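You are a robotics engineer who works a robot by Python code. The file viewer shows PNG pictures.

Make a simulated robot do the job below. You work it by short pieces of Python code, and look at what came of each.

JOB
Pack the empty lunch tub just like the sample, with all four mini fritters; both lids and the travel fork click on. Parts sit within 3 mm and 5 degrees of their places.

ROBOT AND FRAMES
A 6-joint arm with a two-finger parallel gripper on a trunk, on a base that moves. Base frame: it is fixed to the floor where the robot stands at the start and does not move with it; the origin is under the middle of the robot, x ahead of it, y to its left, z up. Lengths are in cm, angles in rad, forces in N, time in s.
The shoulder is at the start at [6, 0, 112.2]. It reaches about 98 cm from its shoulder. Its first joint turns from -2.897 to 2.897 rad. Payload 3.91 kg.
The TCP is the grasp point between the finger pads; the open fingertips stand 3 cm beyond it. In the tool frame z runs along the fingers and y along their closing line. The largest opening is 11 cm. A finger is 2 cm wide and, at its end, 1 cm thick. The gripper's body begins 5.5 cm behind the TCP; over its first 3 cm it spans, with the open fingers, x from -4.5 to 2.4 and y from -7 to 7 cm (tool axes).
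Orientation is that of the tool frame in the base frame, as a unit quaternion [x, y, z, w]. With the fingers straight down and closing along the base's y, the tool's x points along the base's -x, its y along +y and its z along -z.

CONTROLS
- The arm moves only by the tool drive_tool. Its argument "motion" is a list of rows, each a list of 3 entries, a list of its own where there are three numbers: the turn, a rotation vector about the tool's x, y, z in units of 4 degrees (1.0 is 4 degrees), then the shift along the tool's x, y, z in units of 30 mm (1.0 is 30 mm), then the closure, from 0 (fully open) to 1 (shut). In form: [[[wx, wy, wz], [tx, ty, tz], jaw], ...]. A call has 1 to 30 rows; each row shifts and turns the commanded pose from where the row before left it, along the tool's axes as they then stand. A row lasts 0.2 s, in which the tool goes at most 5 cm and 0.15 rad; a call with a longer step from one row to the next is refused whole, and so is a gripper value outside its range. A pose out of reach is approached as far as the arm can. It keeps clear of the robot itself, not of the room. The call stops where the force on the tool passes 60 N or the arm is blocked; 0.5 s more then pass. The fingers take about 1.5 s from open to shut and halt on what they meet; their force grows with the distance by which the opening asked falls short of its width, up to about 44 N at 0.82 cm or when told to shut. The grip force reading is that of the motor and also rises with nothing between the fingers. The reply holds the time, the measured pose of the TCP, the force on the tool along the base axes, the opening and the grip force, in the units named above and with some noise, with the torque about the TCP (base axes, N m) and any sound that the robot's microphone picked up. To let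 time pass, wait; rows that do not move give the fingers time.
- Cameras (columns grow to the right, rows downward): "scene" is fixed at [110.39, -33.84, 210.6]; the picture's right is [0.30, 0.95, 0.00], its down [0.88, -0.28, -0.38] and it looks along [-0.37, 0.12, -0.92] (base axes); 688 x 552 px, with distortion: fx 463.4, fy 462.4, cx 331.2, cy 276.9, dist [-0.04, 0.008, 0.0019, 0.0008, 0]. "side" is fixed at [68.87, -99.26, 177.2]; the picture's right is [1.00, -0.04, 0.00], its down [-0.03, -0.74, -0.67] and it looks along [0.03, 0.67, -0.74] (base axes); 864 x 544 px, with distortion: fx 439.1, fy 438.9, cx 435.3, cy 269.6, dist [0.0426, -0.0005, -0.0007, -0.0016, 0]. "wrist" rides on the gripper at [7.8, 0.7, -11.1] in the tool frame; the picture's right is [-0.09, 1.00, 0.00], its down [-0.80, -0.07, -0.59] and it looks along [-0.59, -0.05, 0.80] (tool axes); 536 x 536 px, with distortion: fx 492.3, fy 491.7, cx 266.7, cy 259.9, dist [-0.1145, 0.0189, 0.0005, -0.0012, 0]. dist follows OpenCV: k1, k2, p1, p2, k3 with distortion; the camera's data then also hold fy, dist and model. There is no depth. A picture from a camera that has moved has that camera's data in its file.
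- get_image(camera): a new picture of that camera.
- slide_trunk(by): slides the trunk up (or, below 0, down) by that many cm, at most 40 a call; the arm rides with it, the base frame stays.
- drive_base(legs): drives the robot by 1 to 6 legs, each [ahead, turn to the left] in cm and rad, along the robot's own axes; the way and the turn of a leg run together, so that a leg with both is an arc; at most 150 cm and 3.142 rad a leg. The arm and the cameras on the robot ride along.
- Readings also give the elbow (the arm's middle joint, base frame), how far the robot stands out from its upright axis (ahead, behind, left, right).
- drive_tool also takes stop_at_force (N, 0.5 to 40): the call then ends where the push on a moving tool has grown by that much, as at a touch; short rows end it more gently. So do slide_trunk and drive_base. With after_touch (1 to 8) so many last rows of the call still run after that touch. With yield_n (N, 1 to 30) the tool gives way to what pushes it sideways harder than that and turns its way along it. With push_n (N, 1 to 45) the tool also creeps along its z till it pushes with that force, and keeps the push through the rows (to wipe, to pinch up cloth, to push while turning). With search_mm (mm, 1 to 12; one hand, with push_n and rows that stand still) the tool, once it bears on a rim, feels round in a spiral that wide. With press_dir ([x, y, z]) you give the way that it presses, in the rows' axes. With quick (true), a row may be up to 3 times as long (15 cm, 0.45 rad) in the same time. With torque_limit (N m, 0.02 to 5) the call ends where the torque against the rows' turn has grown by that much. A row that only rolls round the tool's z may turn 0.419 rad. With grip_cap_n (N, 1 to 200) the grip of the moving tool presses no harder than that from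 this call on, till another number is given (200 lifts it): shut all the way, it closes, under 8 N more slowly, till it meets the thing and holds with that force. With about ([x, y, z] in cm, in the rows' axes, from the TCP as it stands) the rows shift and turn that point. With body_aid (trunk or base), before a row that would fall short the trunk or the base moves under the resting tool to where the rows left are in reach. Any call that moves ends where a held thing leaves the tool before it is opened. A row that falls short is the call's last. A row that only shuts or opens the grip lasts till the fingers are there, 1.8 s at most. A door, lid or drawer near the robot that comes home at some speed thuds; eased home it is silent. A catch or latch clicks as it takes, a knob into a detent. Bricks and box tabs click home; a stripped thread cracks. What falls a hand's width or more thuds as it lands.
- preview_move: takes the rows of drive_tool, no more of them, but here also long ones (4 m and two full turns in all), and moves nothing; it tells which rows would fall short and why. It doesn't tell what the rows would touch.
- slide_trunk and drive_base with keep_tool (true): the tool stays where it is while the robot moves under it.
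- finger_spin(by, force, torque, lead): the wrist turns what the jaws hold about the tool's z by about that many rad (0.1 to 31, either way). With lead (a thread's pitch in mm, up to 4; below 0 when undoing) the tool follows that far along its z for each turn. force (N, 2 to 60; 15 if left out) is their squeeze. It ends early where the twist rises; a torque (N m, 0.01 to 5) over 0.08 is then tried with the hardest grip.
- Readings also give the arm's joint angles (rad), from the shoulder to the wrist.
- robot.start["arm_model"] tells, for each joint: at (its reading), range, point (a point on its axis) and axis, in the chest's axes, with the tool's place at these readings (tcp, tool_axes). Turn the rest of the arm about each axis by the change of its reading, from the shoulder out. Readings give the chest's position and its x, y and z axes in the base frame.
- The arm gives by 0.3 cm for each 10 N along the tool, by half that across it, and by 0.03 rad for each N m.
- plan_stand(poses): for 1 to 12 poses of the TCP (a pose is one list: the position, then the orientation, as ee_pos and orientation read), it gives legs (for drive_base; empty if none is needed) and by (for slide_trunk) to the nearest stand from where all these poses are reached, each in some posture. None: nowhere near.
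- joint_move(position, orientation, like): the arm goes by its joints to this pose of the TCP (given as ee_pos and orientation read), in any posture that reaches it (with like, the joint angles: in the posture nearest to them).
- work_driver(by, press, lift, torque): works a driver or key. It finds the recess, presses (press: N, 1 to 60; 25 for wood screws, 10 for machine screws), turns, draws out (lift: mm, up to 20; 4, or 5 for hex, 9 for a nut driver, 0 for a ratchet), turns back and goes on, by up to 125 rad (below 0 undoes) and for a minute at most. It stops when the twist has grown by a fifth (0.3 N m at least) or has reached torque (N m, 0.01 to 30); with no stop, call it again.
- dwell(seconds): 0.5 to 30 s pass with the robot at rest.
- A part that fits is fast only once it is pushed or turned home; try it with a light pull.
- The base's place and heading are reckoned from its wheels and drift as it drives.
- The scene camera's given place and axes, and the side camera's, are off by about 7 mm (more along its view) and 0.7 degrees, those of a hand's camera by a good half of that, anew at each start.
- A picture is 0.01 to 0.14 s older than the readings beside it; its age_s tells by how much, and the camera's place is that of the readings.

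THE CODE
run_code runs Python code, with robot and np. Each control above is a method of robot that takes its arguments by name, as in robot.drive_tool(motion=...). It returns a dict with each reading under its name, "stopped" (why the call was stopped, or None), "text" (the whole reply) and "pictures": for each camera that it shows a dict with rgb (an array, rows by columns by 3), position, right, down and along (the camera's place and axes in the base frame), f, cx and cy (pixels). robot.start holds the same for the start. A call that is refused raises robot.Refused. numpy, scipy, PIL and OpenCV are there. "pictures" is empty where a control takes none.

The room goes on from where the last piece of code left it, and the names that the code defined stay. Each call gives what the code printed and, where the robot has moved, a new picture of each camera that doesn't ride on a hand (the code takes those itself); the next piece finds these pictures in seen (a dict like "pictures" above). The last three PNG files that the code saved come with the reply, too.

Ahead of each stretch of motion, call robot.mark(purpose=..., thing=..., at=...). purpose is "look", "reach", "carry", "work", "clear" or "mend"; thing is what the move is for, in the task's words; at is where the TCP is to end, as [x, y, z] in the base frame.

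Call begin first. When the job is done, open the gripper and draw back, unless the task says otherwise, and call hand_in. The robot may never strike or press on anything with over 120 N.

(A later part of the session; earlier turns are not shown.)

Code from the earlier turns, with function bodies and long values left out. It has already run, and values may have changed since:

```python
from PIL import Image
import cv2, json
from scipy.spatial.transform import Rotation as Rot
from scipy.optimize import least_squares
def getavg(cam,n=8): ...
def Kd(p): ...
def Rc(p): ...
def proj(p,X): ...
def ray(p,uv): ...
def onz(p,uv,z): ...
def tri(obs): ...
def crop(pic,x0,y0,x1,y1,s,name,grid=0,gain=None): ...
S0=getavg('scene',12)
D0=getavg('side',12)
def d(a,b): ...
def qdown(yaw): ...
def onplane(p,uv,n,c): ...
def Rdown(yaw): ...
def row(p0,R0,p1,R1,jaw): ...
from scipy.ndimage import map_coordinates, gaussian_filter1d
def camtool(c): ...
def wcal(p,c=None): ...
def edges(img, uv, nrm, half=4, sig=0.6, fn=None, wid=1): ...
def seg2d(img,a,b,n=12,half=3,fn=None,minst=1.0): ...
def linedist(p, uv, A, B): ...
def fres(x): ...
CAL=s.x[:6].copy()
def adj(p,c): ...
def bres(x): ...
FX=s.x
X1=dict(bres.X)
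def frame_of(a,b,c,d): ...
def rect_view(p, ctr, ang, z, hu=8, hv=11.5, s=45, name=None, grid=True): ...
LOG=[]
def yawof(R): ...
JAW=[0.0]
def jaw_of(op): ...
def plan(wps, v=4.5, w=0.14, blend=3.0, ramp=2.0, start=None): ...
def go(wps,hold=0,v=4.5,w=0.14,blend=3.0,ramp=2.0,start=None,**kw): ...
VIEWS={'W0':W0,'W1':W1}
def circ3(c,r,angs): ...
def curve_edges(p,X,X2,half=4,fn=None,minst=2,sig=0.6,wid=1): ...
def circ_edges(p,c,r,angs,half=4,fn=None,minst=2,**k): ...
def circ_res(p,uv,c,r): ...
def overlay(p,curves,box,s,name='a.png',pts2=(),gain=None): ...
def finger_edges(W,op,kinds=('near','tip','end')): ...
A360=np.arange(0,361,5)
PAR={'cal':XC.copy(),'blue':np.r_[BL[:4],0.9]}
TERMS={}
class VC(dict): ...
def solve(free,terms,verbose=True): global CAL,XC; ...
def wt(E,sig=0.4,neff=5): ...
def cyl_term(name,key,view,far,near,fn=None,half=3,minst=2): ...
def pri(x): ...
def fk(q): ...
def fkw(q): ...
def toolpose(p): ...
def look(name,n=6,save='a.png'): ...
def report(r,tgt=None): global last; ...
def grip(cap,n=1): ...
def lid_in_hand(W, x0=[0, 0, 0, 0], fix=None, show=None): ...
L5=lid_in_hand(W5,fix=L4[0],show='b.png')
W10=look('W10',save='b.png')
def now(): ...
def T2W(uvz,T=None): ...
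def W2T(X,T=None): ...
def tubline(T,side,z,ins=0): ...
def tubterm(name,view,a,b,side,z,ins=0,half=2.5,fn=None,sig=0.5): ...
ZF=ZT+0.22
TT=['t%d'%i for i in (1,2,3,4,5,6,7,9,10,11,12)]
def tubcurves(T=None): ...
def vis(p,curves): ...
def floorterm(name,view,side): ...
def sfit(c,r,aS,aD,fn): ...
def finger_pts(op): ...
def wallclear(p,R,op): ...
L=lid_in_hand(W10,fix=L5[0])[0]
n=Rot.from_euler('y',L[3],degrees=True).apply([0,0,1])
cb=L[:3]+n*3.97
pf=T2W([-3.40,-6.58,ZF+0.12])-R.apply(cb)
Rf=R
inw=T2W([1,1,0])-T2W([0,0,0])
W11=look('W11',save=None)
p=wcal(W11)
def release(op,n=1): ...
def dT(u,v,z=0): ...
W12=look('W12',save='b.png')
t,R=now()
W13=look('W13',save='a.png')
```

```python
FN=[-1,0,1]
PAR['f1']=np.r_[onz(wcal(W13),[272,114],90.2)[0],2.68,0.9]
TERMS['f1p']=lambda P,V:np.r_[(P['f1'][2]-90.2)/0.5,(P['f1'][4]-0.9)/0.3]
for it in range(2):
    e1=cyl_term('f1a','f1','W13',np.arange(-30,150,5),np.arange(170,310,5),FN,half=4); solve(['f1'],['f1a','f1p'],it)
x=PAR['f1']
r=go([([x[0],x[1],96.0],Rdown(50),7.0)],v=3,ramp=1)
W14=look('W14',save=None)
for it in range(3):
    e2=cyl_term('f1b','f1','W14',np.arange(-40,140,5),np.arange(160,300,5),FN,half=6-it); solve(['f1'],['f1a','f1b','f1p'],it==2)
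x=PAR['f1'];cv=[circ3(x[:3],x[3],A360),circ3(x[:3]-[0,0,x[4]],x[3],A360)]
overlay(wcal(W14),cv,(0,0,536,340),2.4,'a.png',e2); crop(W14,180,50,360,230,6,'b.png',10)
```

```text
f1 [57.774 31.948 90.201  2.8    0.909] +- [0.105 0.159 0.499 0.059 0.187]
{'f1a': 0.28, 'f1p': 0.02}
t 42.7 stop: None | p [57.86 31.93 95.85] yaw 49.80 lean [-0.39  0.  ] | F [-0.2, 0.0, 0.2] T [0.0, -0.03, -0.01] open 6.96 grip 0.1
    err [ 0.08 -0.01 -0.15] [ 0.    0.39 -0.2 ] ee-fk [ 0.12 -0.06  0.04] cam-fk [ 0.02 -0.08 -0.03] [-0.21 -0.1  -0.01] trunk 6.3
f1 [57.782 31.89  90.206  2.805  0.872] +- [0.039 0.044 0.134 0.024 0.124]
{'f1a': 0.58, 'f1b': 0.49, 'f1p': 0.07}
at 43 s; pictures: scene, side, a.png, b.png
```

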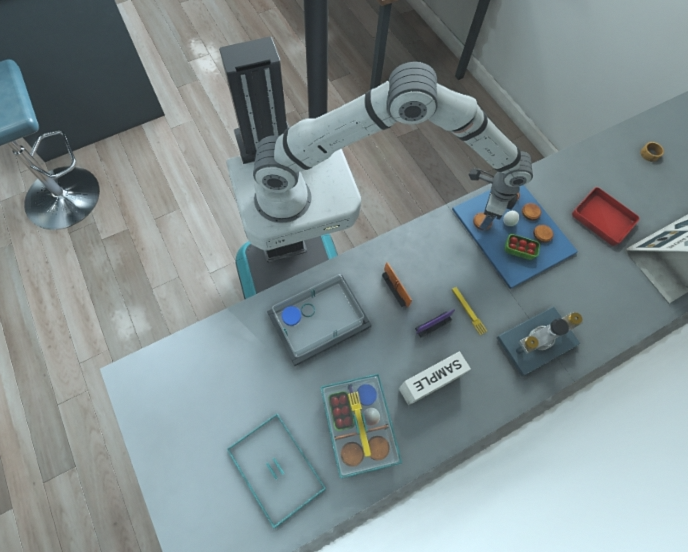

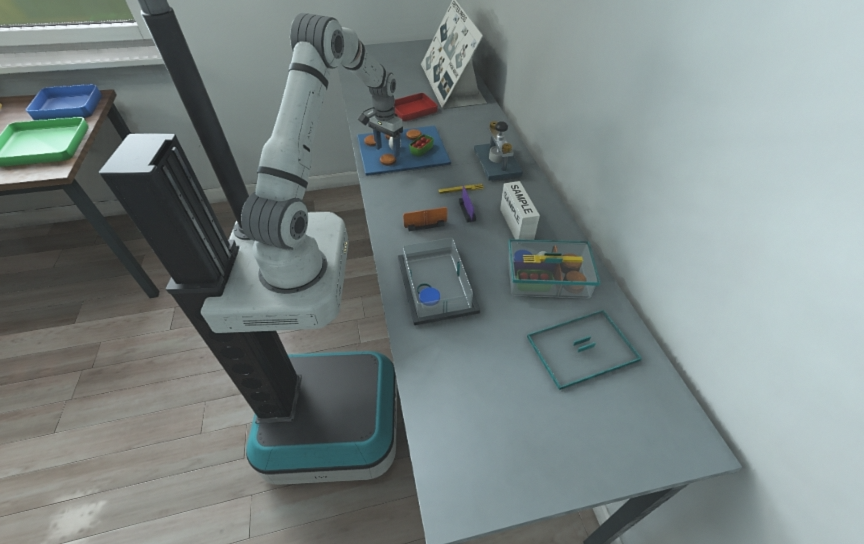

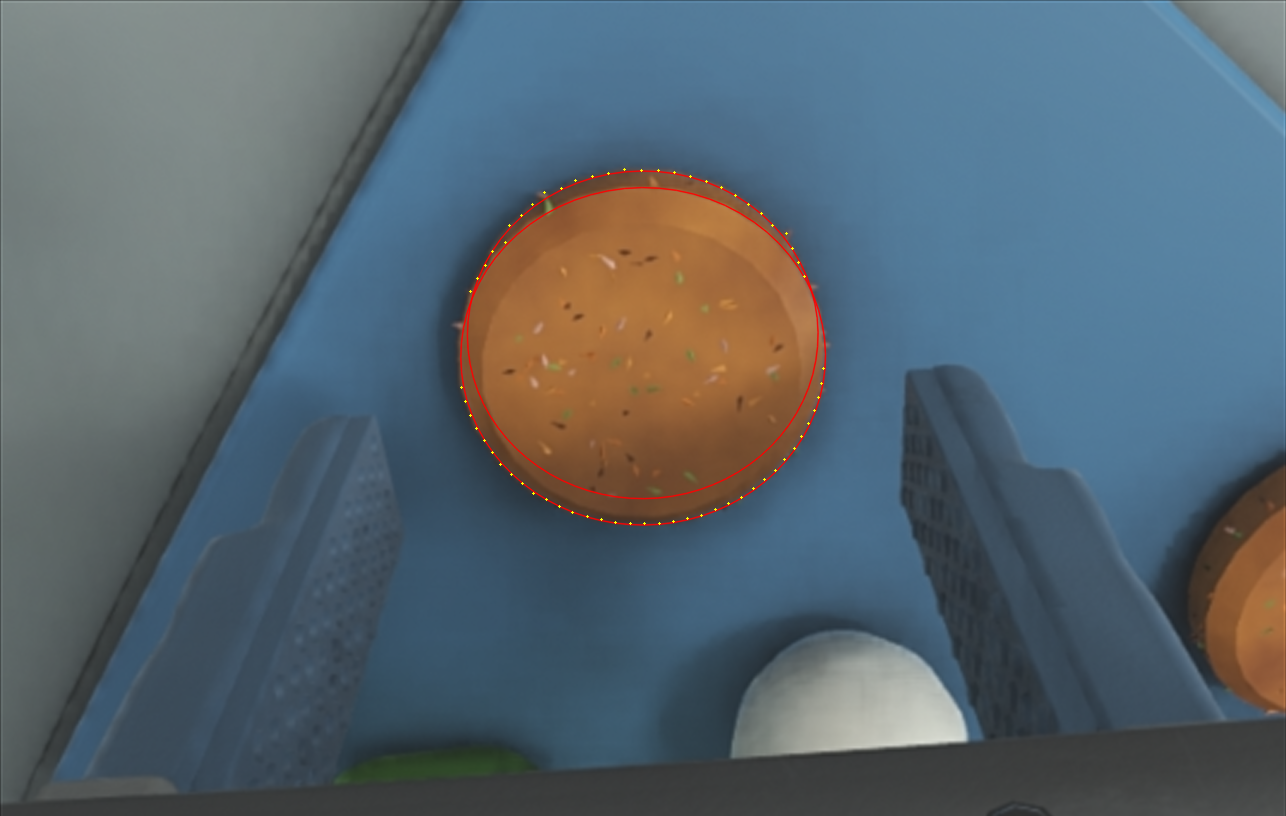

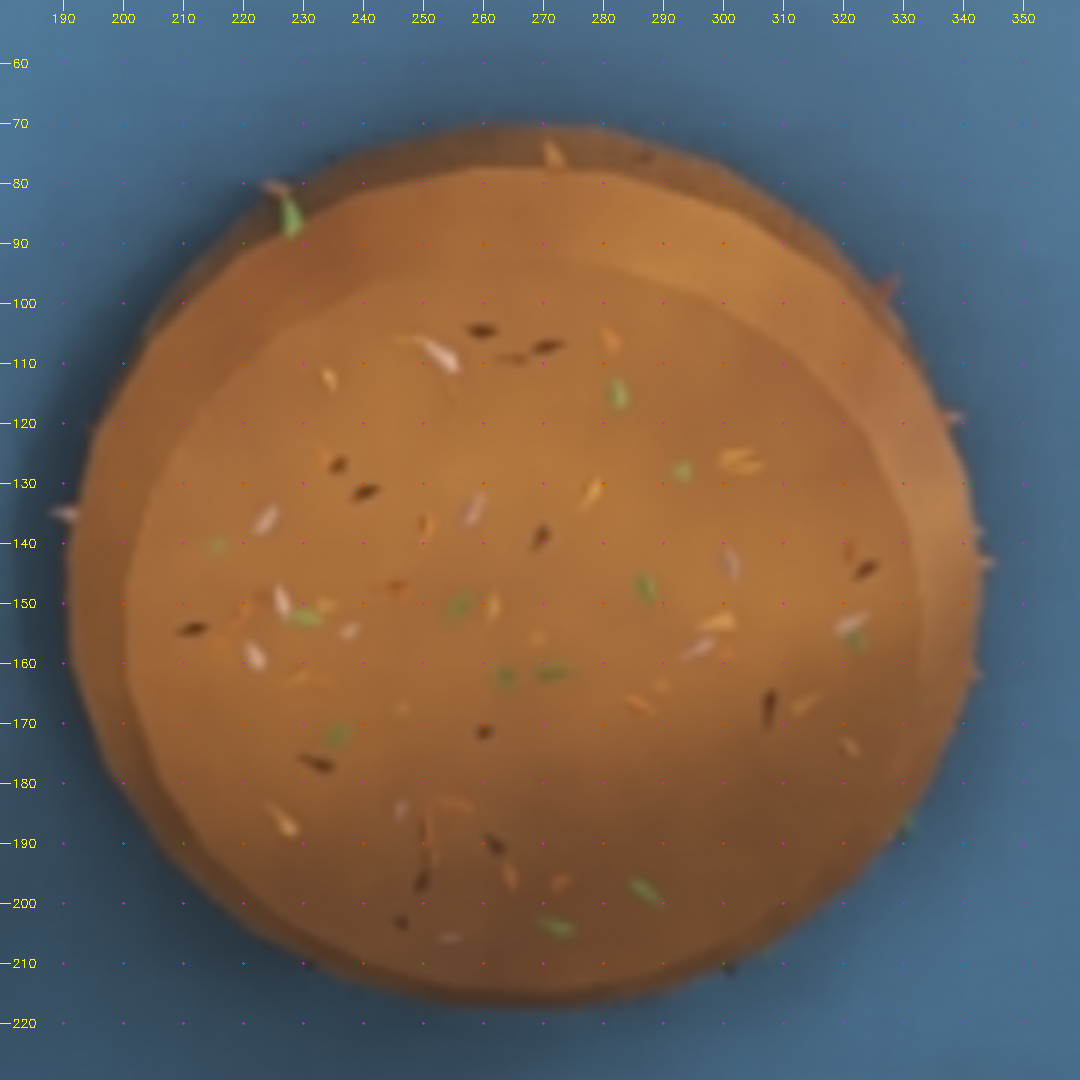

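```python
x=PAR['f1']
r=go([([x[0]-0.03,x[1],92.45],Rdown(50),6.8)],v=1.6,ramp=1)
r=grip(7)
W15=look('W15',save=None)
def frit_in_hand(W,show=None,fix=None):
    q=camtool(CAL); q['rgb']=W['rgb']; x=np.array([0,0,2.2,0,2.8,0.87]) if fix is None else fix.copy(); x0=x.copy()
    def cv(x,angs,dz):
        a=np.radians(np.array(angs,float)); return x[:3]+Rot.from_euler('y',x[3],degrees=True).apply(np.c_[x[4]*np.cos(a),x[4]*np.sin(a),0*a+dz])
    def res(x,E,dz):
        Rr=Rot.from_euler('y',x[3],degrees=True); n=Rr.apply([0,0,1]); c=x[:3]+n*dz
        return (np.linalg.norm(onplane(q,E,n,n@c)-c,axis=1)-x[4])*30
    af=np.arange(115,246,4.);an=np.arange(-60,61,4.)
    for it in range(3):
        Ef=curve_edges(q,cv(x,af,0),cv(x,af-1,0),7-2*it,fn=FN,minst=1); En=curve_edges(q,cv(x,an,x[5]),cv(x,an-1,x[5]),7-2*it,fn=FN,minst=1)
        pr=(lambda x:[(x[4]-2.8)/.01,x[3]/.05,(x[5]-.87)/.05]) if fix is None else (lambda x:[(x[4]-x0[4])/.001,(x[5]-x0[5])/.001,(x[2]-x0[2])/.05])
        s=least_squares(lambda x:np.r_[res(x,Ef,0),res(x,En,x[5]),pr(x)],x,loss='soft_l1'); x=s.x
    if show: overlay(q,[cv(x,A360,0),cv(x,A360,x[5])],(0,0,536,340),2.4,show,[Ef,En])
    print('in hand',x.round(2),round(np.std(s.fun),2),len(Ef),len(En)); return x
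H=frit_in_hand(W15,'a.png')
```

```text
t 43.9 stop: None | p [57.78 31.9  92.53] yaw 49.82 lean [ 0.09 -0.13] | F [0.4, -0.6, -0.9] T [0.04, -0.01, 0.02] open 6.96 grip 0.1
    err [0.03 0.01 0.08] [-0.13 -0.09 -0.18] ee-fk [ 0.07 -0.02  0.01] cam-fk [ 0.14 -0.   -0.05] [-0.04 -0.    0.04] trunk 6.3
t 45.4 stop: None | p [57.76 31.85 92.59] yaw 50.45 lean [ 0.09 -0.13] | F [-0.2, -1.0, 0.7] T [0.0, -0.01, 0.02] open 5.5 grip 5.7
     ee-fk [ 0.14 -0.13 -0.09] cam-fk [ 0.02  0.03 -0.1 ] [ 0.    0.04 -0.09] trunk 6.3
   >> mean force: [-0.13, -0.42, 0.09]
in hand [-0.01 -0.01  2.29 -0.    2.8   0.88] 0.4 33 31
at 45 s; pictures: scene, side, a.png
```

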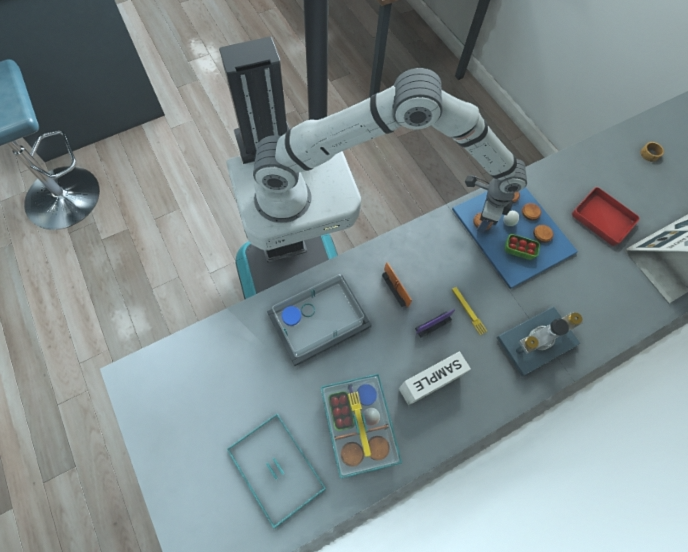

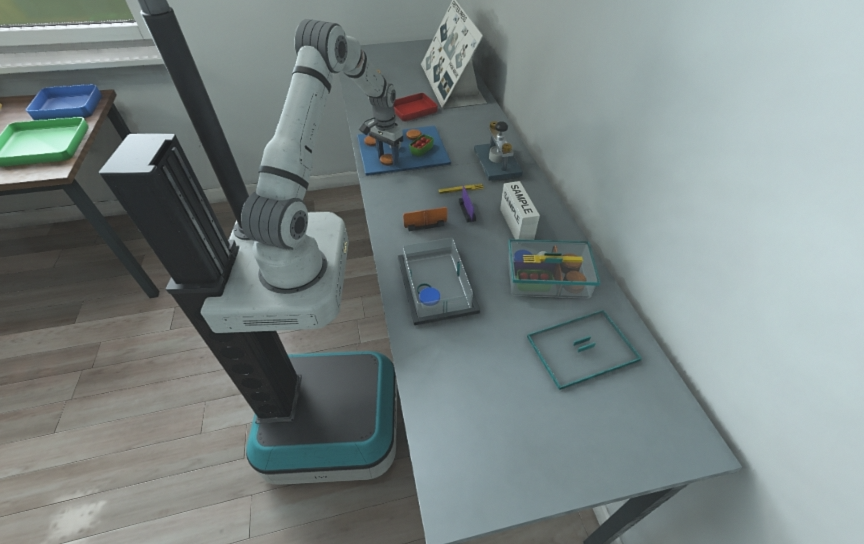

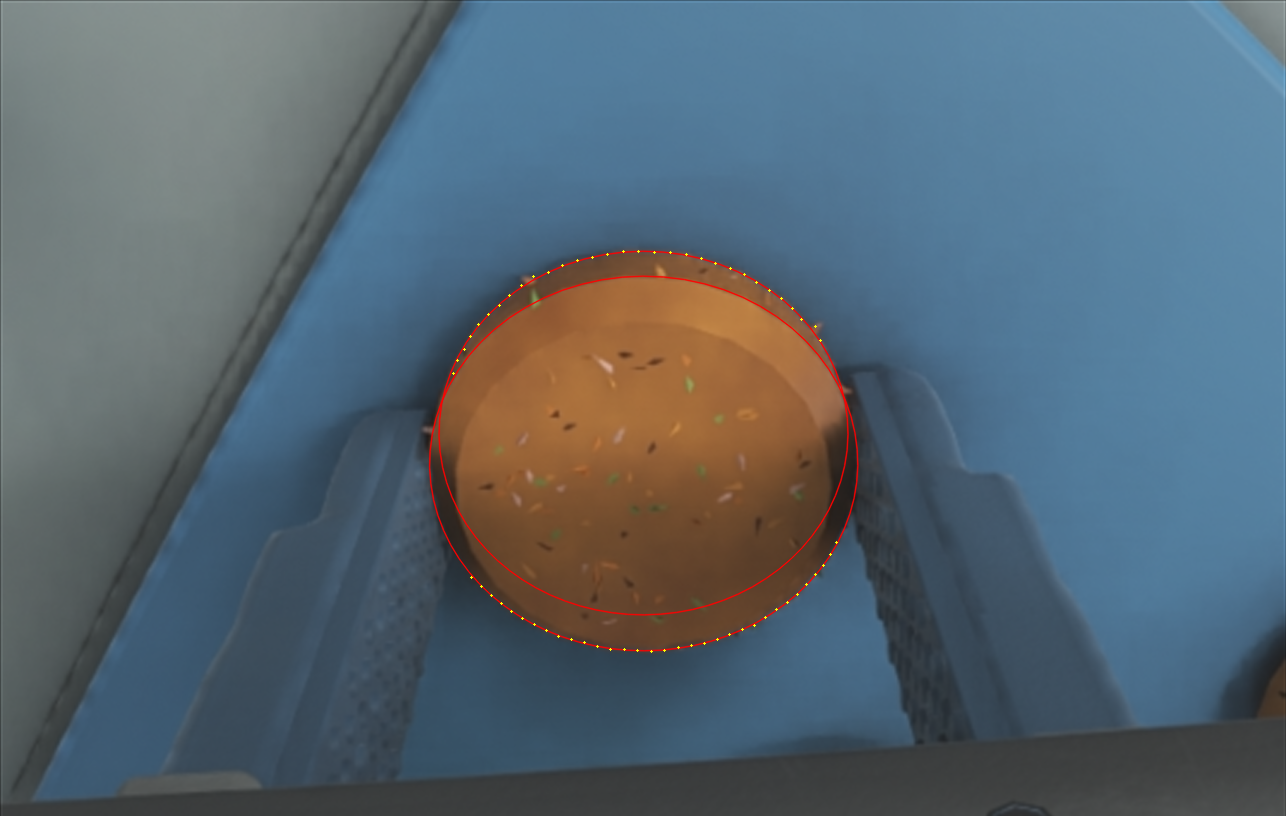

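```python
def frit_pose(side,zbase,H,uv=None,alpha=7,th=39,tilt=0):
    a=PAR['tub'][2]
    if side<0: R=Rdown(a+th)*Rot.from_euler('x',-alpha,degrees=True)
    else: R=Rdown(a-th)*Rot.from_euler('x',-alpha,degrees=True)
    R=R*Rot.from_euler('y',-tilt,degrees=True)
    uv=np.array([side*3.3,6.2]) if uv is None else np.array(uv)
    al=np.radians(alpha); inw=2.4-(2.4*np.cos(al)-0.8*np.sin(al))
    c=uv-inw*np.array([side*np.sin(np.radians(th)),np.cos(np.radians(th))])
    ctr=T2W([c[0],c[1],zbase+0.8*np.cos(al)+2.4*np.sin(al)])
    ch=H[:3]+Rot.from_euler('y',H[3],degrees=True).apply([0,0,H[5]/2])
    return ctr-R.apply(ch),R
pf,Rf=frit_pose(-1,ZF,H); print(pf,wallclear(pf,Rf,5.5),wallclear(pf,Rf,5.95))
robot.mark(purpose='carry',thing='first mini fritter',at=list(map(float,pf)))
t,R=now()
r=go([(t+[0,0,9.5],None),(pf+dT(0.5,-0.6,9.5),Rf)],blend=5,hold=1)
W16=look('W16',save=None); p=wcal(W16); overlay(p,vis(p,tubcurves()),(0,0,536,340),2.4,'a.png');
H1=frit_in_hand(W16,fix=H); crop(W16,0,0,536,340,2.4,'b.png',20);
```

```text
[ 67.77416786 -18.87447847  91.9456791 ] {'um': 0.3, 'up': 6.18, 'vm': 11.76, 'vp': 0.3, 'z': 0.36} {'um': 0.16, 'up': 6.04, 'vm': 11.59, 'vp': 0.13, 'z': 0.33}
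t 49.0 stop: None | p [ 68.11 -19.49 101.36] yaw 48.97 lean [-4.91  4.58] | F [-0.5, -0.4, -0.4] T [0.03, 0.01, 0.0] open 5.5 grip 5.8
    err [-0.26 -0.11 -0.08] [ 0.   -0.36 -0.22] ee-fk [0.21 0.08 0.09] cam-fk [0.18 0.14 0.03] [ 0.   -0.11  0.05] trunk 6.3
in hand [-0.03 -0.    2.3   0.04  2.8   0.88] 0.23 33 31
at 49 s; pictures: scene, side, a.png, b.png
```

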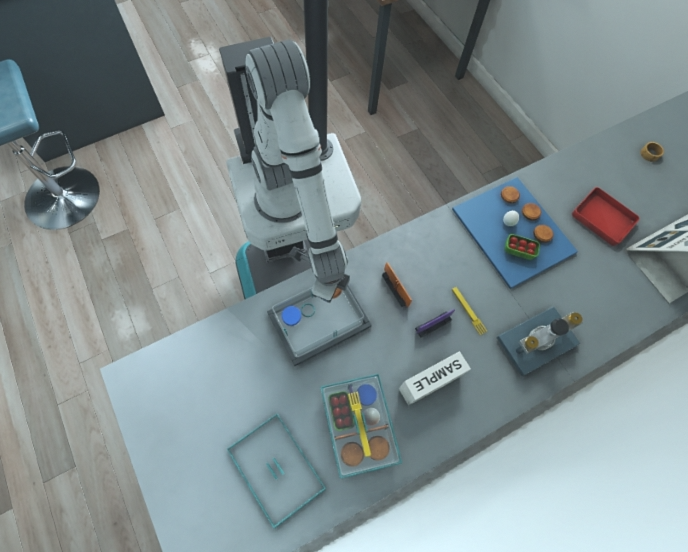

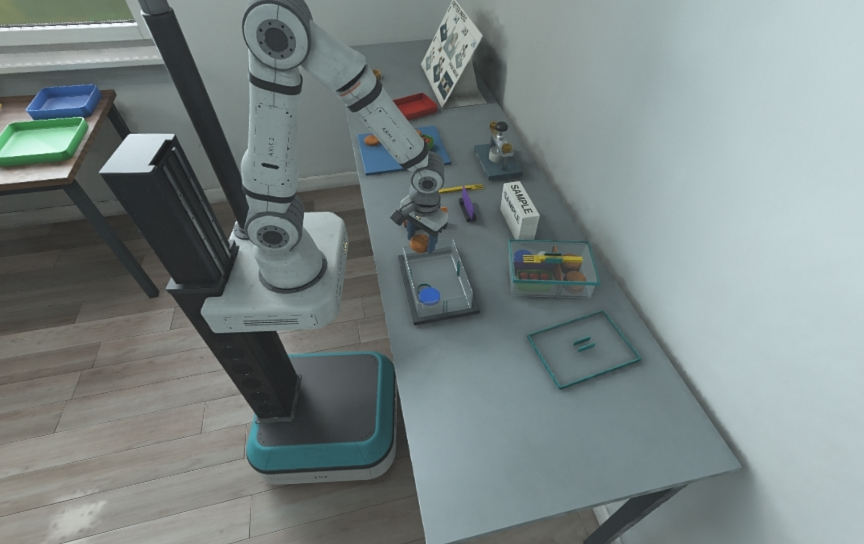

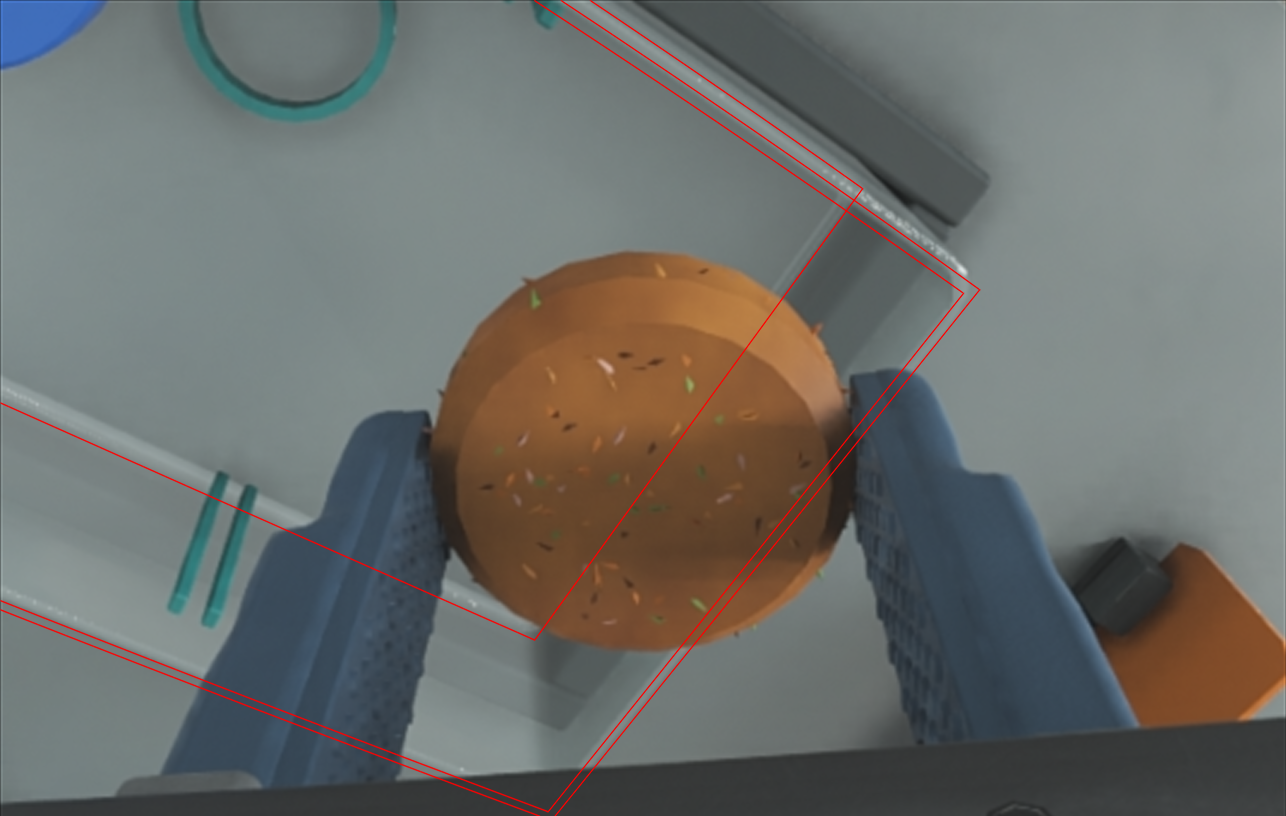

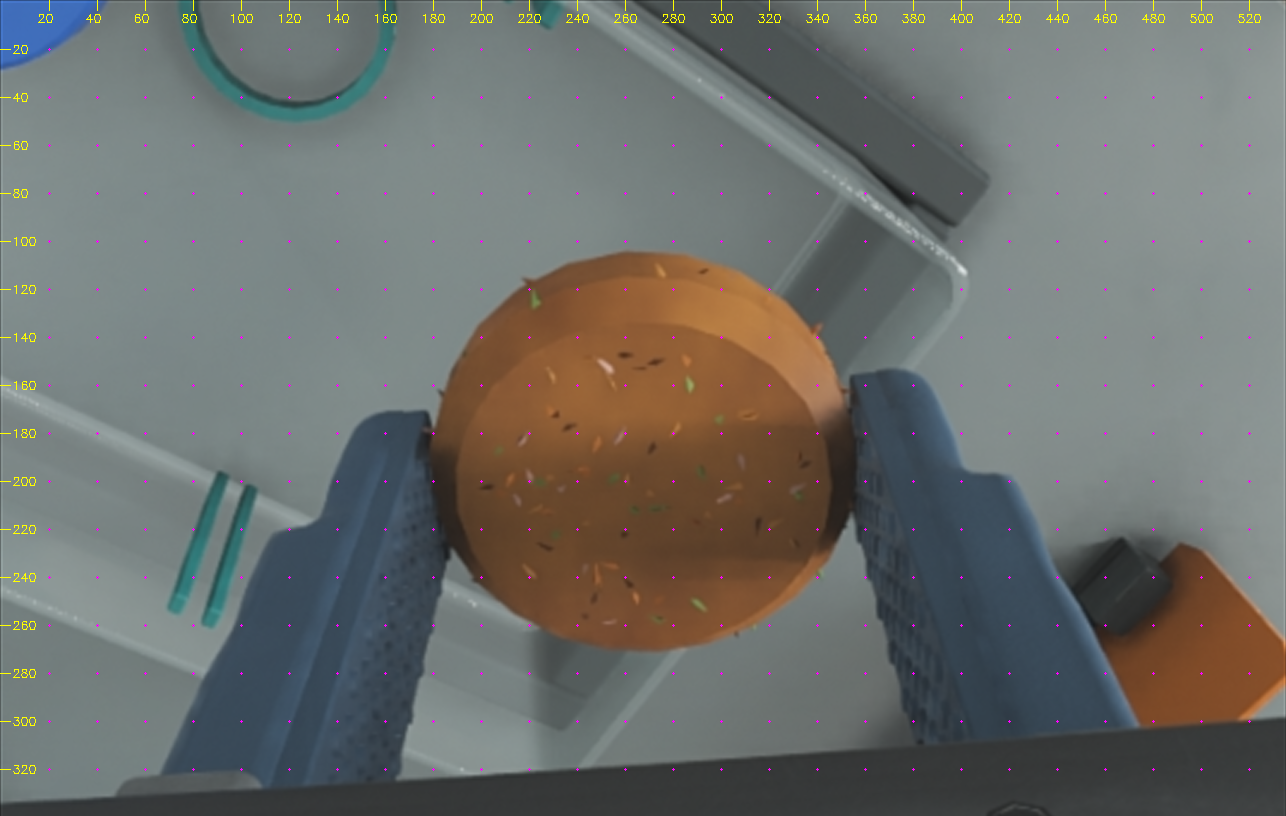

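```python
S2=getavg('scene',10); D2=getavg('side',10)
def shift(A,B,box,ch=[1,-.5,-.5]):
    x0,y0,x1,y1=box; a=np.asarray(A['rgb'])@np.array(ch); b=np.asarray(B['rgb'])@np.array(ch)
    yy,xx=np.mgrid[y0:y1,x0:x1]
    f=lambda x:(map_coordinates(b[y0-6:y1+6,x0-6:x1+6],[yy-y0+6+x[1],xx-x0+6+x[0]],order=3)*x[2]+x[3]-a[y0:y1,x0:x1]).ravel()
    s=least_squares(f,[0.01,0.01,1,0]); return s.x[:2].round(2),round(np.std(s.fun),2)
print('scene far rib',shift(S0,S2,(330,326,342,340)),'end rib',shift(S0,S2,(282,327,291,339)),'sample',shift(S0,S2,(316,380,330,394)))
print('side far rib',shift(D0,D2,(454,257,464,279)),'end rib',shift(D0,D2,(441,300,452,311)),'sample',shift(D0,D2,(505,235,520,248)))
for l in LOG[2:]: print((l[0]-l[4]).round(2),(l[1]-l[4]).round(2),l[6],l[7][0],l[7][2][:2],l[3])
Image.fromarray(np.hstack([crop(S0,260,265,380,370,6,None),crop(S2,260,265,380,370,6,None)])).save('a.png')
```

```text
scene far rib (array([-0.24, -0.3 ]), np.float64(1.26)) end rib (array([-1.08, -0.04]), np.float64(0.9)) sample (array([-0.05, -0.01]), np.float64(0.6))
side far rib (array([-0.45,  1.21]), np.float64(0.66)) end rib (array([ 0.59, -0.31]), np.float64(1.18)) sample (array([-0.  ,  0.07]), np.float64(0.44))
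[ 0.05 -0.09 -0.11] [ 0.03  0.1  -0.05] [29.97, -23.83, 112.24] [1.0, -0.0053, -0.0002] [0.0002, -0.0001] [0.836, 0.871, 0.0, 1.484, 0.003, 0.784, -2.414]
[ 0.01 -0.12 -0.14] [ 0.06  0.04 -0.08] [29.98, -23.83, 112.24] [1.0, -0.0053, -0.0002] [0.0002, -0.0001] [0.834, 0.874, 0.0, 1.478, 0.0, 0.792, -2.41]
[ 0.08 -0.09  0.1 ] [ 0.01 -0.05  0.08] [29.96, -23.84, 112.24] [1.0, -0.0054, -0.0001] [0.0001, -0.0001] [0.485, 0.454, 0.0, 1.981, 0.007, 0.705, -0.115]
[ 0.2  -0.13  0.04] [0.07 0.08 0.03] [29.97, -23.84, 112.24] [1.0, -0.0055, -0.0001] [0.0001, -0.0001] [0.382, 0.517, 0.0, 2.079, -0.042, 0.501, 0.257]
[ 0.08 -0.03  0.03] [ 0.08  0.04 -0.09] [29.95, -23.82, 112.24] [1.0, -0.0055, 0.0] [0.0, 0.0] [0.382, 0.534, 0.0, 2.084, -0.042, 0.478, 0.257]
[ 0.06 -0.08 -0.09] [ 0.09  0.18 -0.05] [29.94, -23.82, 112.21] [1.0, -0.0056, 0.0001] [-0.0001, 0.0001] [0.384, 0.532, 0.0, 2.091, -0.037, 0.464, 0.25]
[ 0.14 -0.06 -0.18] [ 0.15  0.09 -0.06] [29.96, -23.83, 112.24] [1.0, -0.0056, 0.0] [0.0, -0.0001] [0.386, 0.515, 0.0, 2.089, -0.037, 0.485, 0.248]
[ 0.08 -0.07 -0.08] [-0.04 -0.06 -0.14] [29.96, -23.84, 112.24] [1.0, -0.0056, -0.0001] [0.0001, -0.0001] [0.244, 0.188, 0.0, 2.238, -0.033, 0.668, 0.391]
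[ 0.13 -0.11 -0.11] [-0.16  0.05 -0.15] [29.96, -23.82, 112.24] [1.0, -0.0056, 0.0] [0.0, 0.0001] [0.187, 0.152, 0.0, 2.395, -0.051, 0.539, 0.466]
[ 0.22 -0.08  0.1 ] [-0.07 -0.08  0.01] [29.95, -23.83, 112.24] [1.0, -0.0056, 0.0] [0.0, 0.0] [0.155, 0.258, 0.0, 2.423, -0.157, 0.426, 0.494]
[ 0.12 -0.04 -0.03] [-0.06  0.15  0.13] [29.96, -23.83, 112.24] [1.0, -0.0057, -0.0001] [0.0001, 0.0] [0.157, 0.36, 0.0, 2.431, -0.234, 0.321, 0.581]
[ 0.04 -0.1  -0.13] [-0.05 -0.07  0.01] [29.95, -23.82, 112.24] [1.0, -0.0057, 0.0] [0.0, 0.0] [0.155, 0.356, 0.0, 2.436, -0.236, 0.318, 0.583]
[ 0.07 -0.1  -0.15] [-0.03 -0.08 -0.02] [29.96, -23.83, 112.24] [1.0, -0.0057, -0.0001] [0.0001, 0.0] [0.155, 0.356, 0.0, 2.436, -0.236, 0.319, 0.583]
[ 0.11 -0.13  0.06] [-0.06 -0.08 -0.04] [29.95, -23.83, 112.24] [1.0, -0.0057, 0.0] [0.0, 0.0] [-1.206, 0.604, 0.0, 1.588, -0.003, 0.944, 0.152]
[ 0.12 -0.06  0.04] [ 0.02 -0.08 -0.03] [29.96, -23.82, 112.24] [1.0, -0.0057, -0.0001] [0.0001, 0.0001] [-1.199, 0.757, 0.0, 1.56, 0.009, 0.827, 0.318]
[ 0.07 -0.02  0.01] [ 0.14 -0.   -0.05] [29.96, -23.81, 112.24] [1.0, -0.0057, -0.0001] [0.0001, 0.0002] [-1.203, 0.808, 0.0, 1.569, -0.003, 0.766, 0.33]
[ 0.14 -0.13 -0.09] [ 0.02  0.03 -0.1 ] [29.95, -23.83, 112.24] [1.0, -0.0057, 0.0] [0.0, 0.0] [-1.203, 0.806, 0.0, 1.571, -0.003, 0.766, 0.319]
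[0.21 0.08 0.09] [0.18 0.14 0.03] [29.97, -23.83, 112.24] [1.0, -0.0057, -0.0001] [0.0001, 0.0] [-0.084, 0.182, 0.0, 2.391, 0.143, 0.653, -0.894]
at 49 s; pictures: a.png
```

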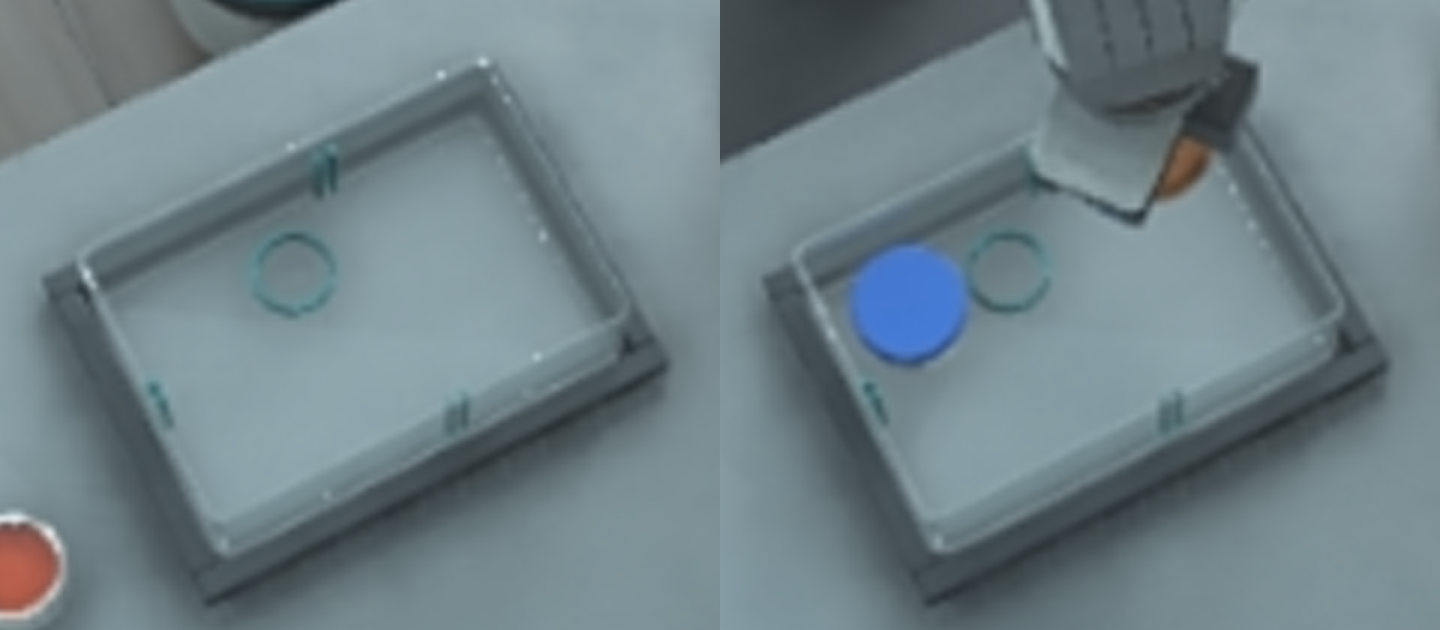

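```python
TEAL=[1,-.5,-.5]
def ringfit(W,angs,c0=(-3.47,-1.41),z=ZF+0.4):
    p=wcal(W); c=np.array(c0,float)
    for h in(12,4):
        E=circ_edges(p,T2W([c[0],c[1],z]),1.98,angs,h,fn=TEAL,minst=2)
        s=least_squares(lambda c:circ_res(p,E,T2W([c[0],c[1],z]),c[2]),[c[0],c[1],1.98],loss='soft_l1'); c=s.x
    return c.round(2),round(np.std(s.fun),2)
print('W11',ringfit(W11,np.arange(-160,80,5))); print('W12',ringfit(W12,np.arange(-160,80,5))); print('W16',ringfit(W16,np.arange(-40,130,5)))
print('frame corner',[W2T(onz(wcal(VIEWS[k]),uv,89.1))[0].round(2) for k,uv in(('W10',(115.5,90)),('W11',(73.5,148)),('W12',(76.3,153.5)))])
def cupfit(W,angs,c0=(-3.4,-6.6),z=ZF+3.97):
    p=wcal(W); c=np.array(c0,float)
    for h in(12,4):
        E=circ_edges(p,T2W([c[0],c[1],z]),2.57,angs,h,fn=[.6,.4,-1],minst=3)
        s=least_squares(lambda c:circ_res(p,E,T2W([c[0],c[1],z]),2.57),c,loss='soft_l1'); c=s.x
    return c.round(2),round(np.std(s.fun),2),len(E)
print('cup W12',cupfit(W12,np.arange(-100,50,5)))
Image.fromarray(np.hstack([crop(W11,60,100,220,330,4.5,None,10,True),crop(W12,60,100,220,330,4.5,None,10,True)])).save('a.png')
S2a=adj(S2,FX[:6]); tc,tang=frame_of(X1['tub_d'],X1['tub_a'],X1['tub_b'],X1['tub_c'])
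Image.fromarray(np.hstack([rect_view(S2a,tc,tang,94.3),rect_view(S2a,tc,tang,92.1)])).save('b.png')
```

```text
W11 (array([-3.42, -1.41,  1.97]), np.float64(0.14))
W12 (array([-3.53, -1.59,  1.98]), np.float64(0.17))
W16 (array([-3.68, -1.44,  1.96]), np.float64(0.1))
frame corner [array([ -8.44, -11.67,  89.1 ]), array([ -8.44, -11.64,  89.1 ]), array([ -8.34, -11.71,  89.1 ])]
cup W12 (array([-3.26, -6.6 ]), np.float64(0.18), 30)
at 49 s; pictures: a.png, b.png
```

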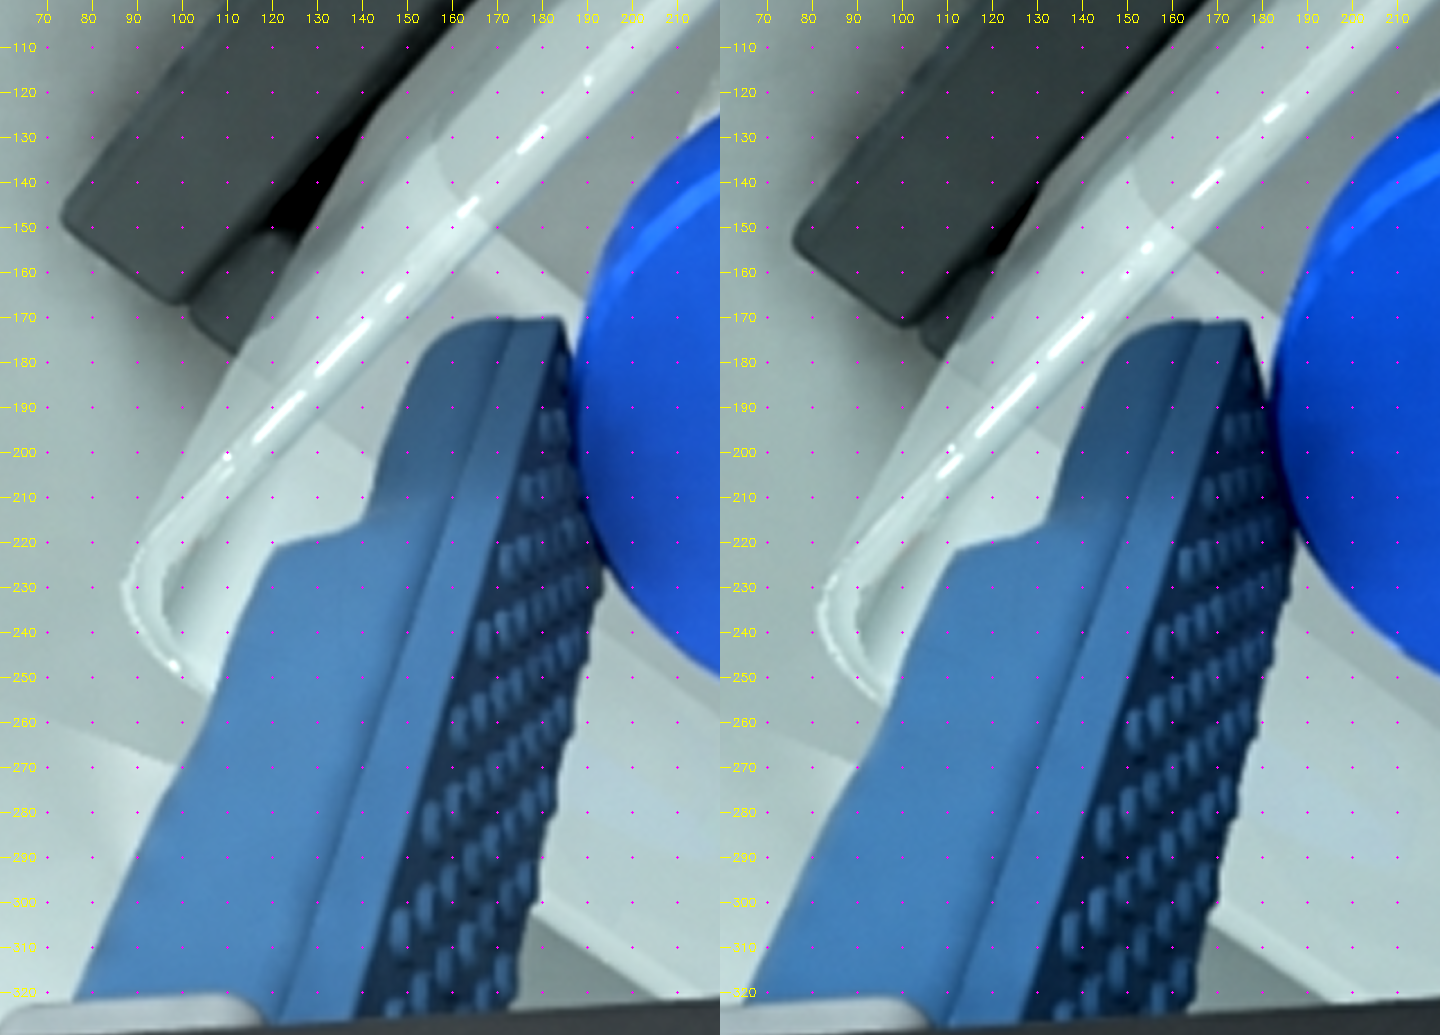

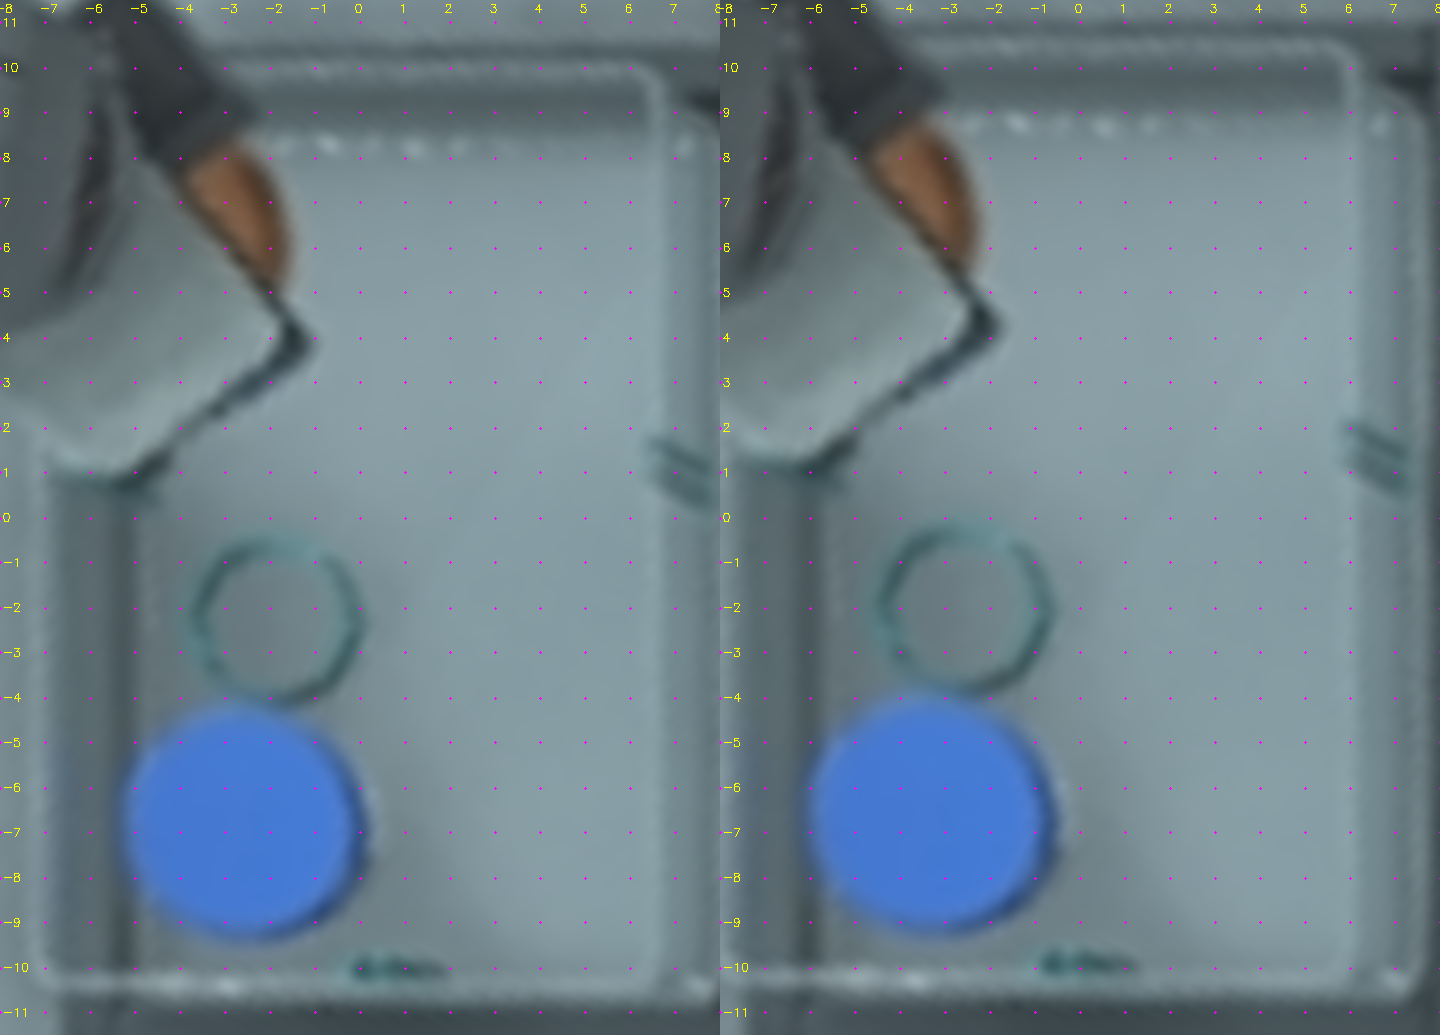

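```python
def occl_mask(W,held=None):
    q=camtool(CAL); m=np.zeros((536,536),np.uint8); op=W['open']
    for s_ in(-1,1):
        for z0,z1,th in((0,3.05,1.0),(-4.5,0.4,1.5)):
            X=[[x,s_*(op/2+y),z] for x in(-1,1) for y in(-.05,th) for z in(z0,z1)]
            cv2.fillConvexPoly(m,cv2.convexHull(proj(q,X).astype(np.int32)),1)
    cv2.fillConvexPoly(m,np.array([[0,325],[536,294],[536,536],[0,536]]),1)
    if held is not None: cv2.fillConvexPoly(m,cv2.convexHull(proj(q,held).astype(np.int32)),1)
    return cv2.dilate(m,np.ones((15,15),np.uint8))
def keep(p,X,m):
    Y=(X-p['position'])@Rc(p).T; ok=(Y[:,2]>1)&(np.hypot(Y[:,0],Y[:,1])<0.9*Y[:,2]); uv=proj(p,X)
    ok&=(uv>5).all(1)&(uv<530).all(1); i=np.clip(uv,0,535).astype(int); return ok&(m[i[:,1],i[:,0]]==0)
RING=np.array([-3.45,-1.41])
HF=np.vstack([circ3([0,0,1.9],2.9,A360),circ3([0,0,3.4],2.9,A360)])
def tubfit(name,held=None,ring=True,show='a.png',free=3,halves=(8,3,2),extra=[],update=True):
    W=VIEWS[name]; p=wcal(W); m=occl_mask(W,held); T=PAR['tub'].copy(); T0=T.copy()
    for h in halves:
        Es={}
        for s_,sg in(('+u',1),('-u',-1),('+v',-1),('-v',1)):
            for ins,fn in((0,[-.33]*3),(0.2,[.33]*3)):
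                A,B=tubline(T,s_,'rim',ins); X=A+np.linspace(.07,.93,40)[:,None]*(B-A); X=X[keep(p,X,m)]
                out=np.cross(sg*(B-A),[0,0,1]); far=((A-p['position'])@out)>0
                if len(X)>1 and far==(ins==0):
                    E=curve_edges(p,X,X+sg*(B-A)*.002,h,fn=fn,minst=0.8,wid=2)
                    if len(E)>1: Es[(s_,ins)]=E
        Er=[]
        if ring:
            c=T2W([*RING,ZF+0.4],T); an=np.arange(0,360,8.); an=an[keep(p,circ3(c,1.975,an),m)]
            if len(an)>5: Er=circ_edges(p,c,1.975,an,h,fn=TEAL,minst=2)
        def f(x):
            TT_=np.r_[x,T[free:]]
            return np.concatenate([linedist(p,E,*tubline(TT_,k[0],'rim',k[1])) for k,E in Es.items()]+[circ_res(p,Er,T2W([*RING,ZF+0.4],TT_),1.975) if len(Er) else [],(x[:3]-T0[:3])/[.5,.5,1],(x[3:]-T0[3:free])/0.03])
        s=least_squares(f,T[:free],loss='cauchy',f_scale=0.7); T[:free]=s.x
    print('tub',T.round(2),'d',(T-T0)[:3].round(2),'res',round(float(np.median(abs(s.fun))),2),{k[0]:len(E) for k,E in Es.items()},len(Er))
    if update: PAR['tub']=T
    W['tub']=T; W['Es']=Es; W['Er']=Er
    if show:
        cv=[A+np.linspace(0,1,40)[:,None]*(B-A) for A,B in [tubline(T,s_,'rim',i) for s_ in('+u','-u','+v','-v') for i in(0,.2)]]+[circ3(T2W([*RING,ZF+.4],T),1.975,A360)]
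        overlay(p,vis(p,cv+[T2W(e,T) for e in extra]),(0,0,536,340),2.4,show,list(Es.values())+[Er])
    return T
T_first=PAR['tub'].copy()
tubfit('W16',HF,extra=[circ3([-3.44,-6.62,ZF+3.97],2.57,A360)])
pf,Rf=frit_pose(-1,ZF,H1,alpha=9,th=40); print(pf,wallclear(pf,Rf,5.5),wallclear(pf,Rf,5.9))
```

```text
tub [ 71.59 -24.21   9.57   6.96  10.25  94.35] d [-0.21 -0.11 -0.62] res 0.24 {'+u': 7, '-u': 15, '+v': 6} 23
[ 67.72281039 -19.04254634  92.02169875] {'um': 0.35, 'up': 5.99, 'vm': 11.62, 'vp': 0.45, 'z': 0.32} {'um': 0.22, 'up': 5.84, 'vm': 11.45, 'vp': 0.3, 'z': 0.29}
at 49 s; pictures: a.png
```

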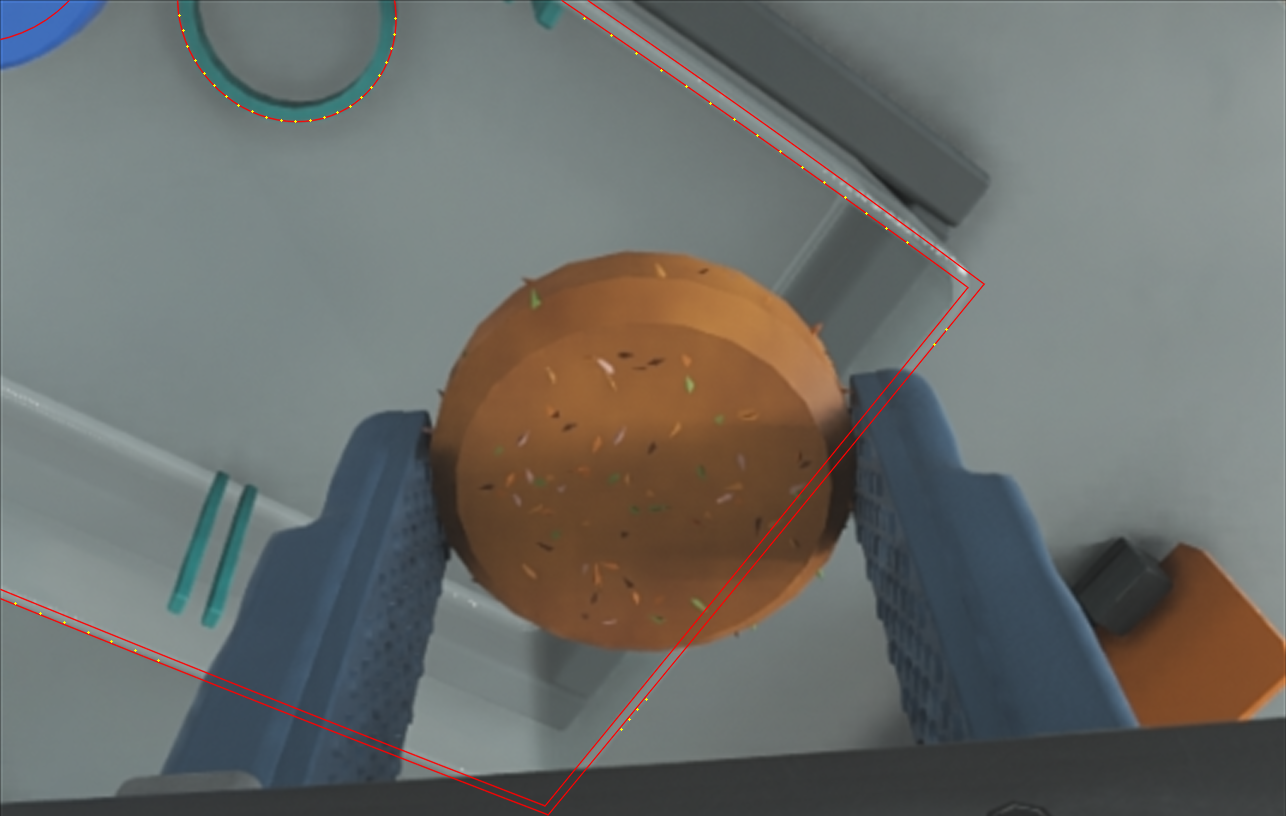

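```python
def frit_state(H,t=None,R=None):
    if t is None: t,R=now()
    ch=H[:3]+Rot.from_euler('y',H[3],degrees=True).apply([0,0,H[5]/2]); return W2T(t+R.apply(ch))
r=go([(pf+dT(0.12,-0.15,1.3),Rf)],v=2.2,ramp=1.5)
W17=look('W17',save=None); tubfit('W17',HF,halves=(6,3,2))
pf,Rf=frit_pose(-1,ZF,H1,alpha=9,th=40); t,R=now(); print(pf-t,wallclear(t,R,5.5))
```

```text
t 50.6 stop: None | p [ 67.74 -19.16  93.39] yaw 49.61 lean [-6.81  5.44] | F [-0.1, -0.6, -1.0] T [-0.04, -0.01, -0.03] open 5.5 grip 5.3
    err [-0.13  0.01  0.07] [-0.38 -0.02  0.03] ee-fk [ 0.22  0.04 -0.08] cam-fk [ 0.07 -0.01  0.  ] [-0.05  0.07 -0.05] trunk 6.3
tub [ 71.66 -24.18  10.1    6.96  10.25  94.35] d [0.07 0.03 0.53] res 0.15 {'-u': 11} 25
[ 0.0075381   0.11005226 -1.37071699] {'um': 0.35, 'up': 6.17, 'vm': 11.66, 'vp': 0.54, 'z': 1.7}
at 51 s; pictures: scene, side, a.png
```

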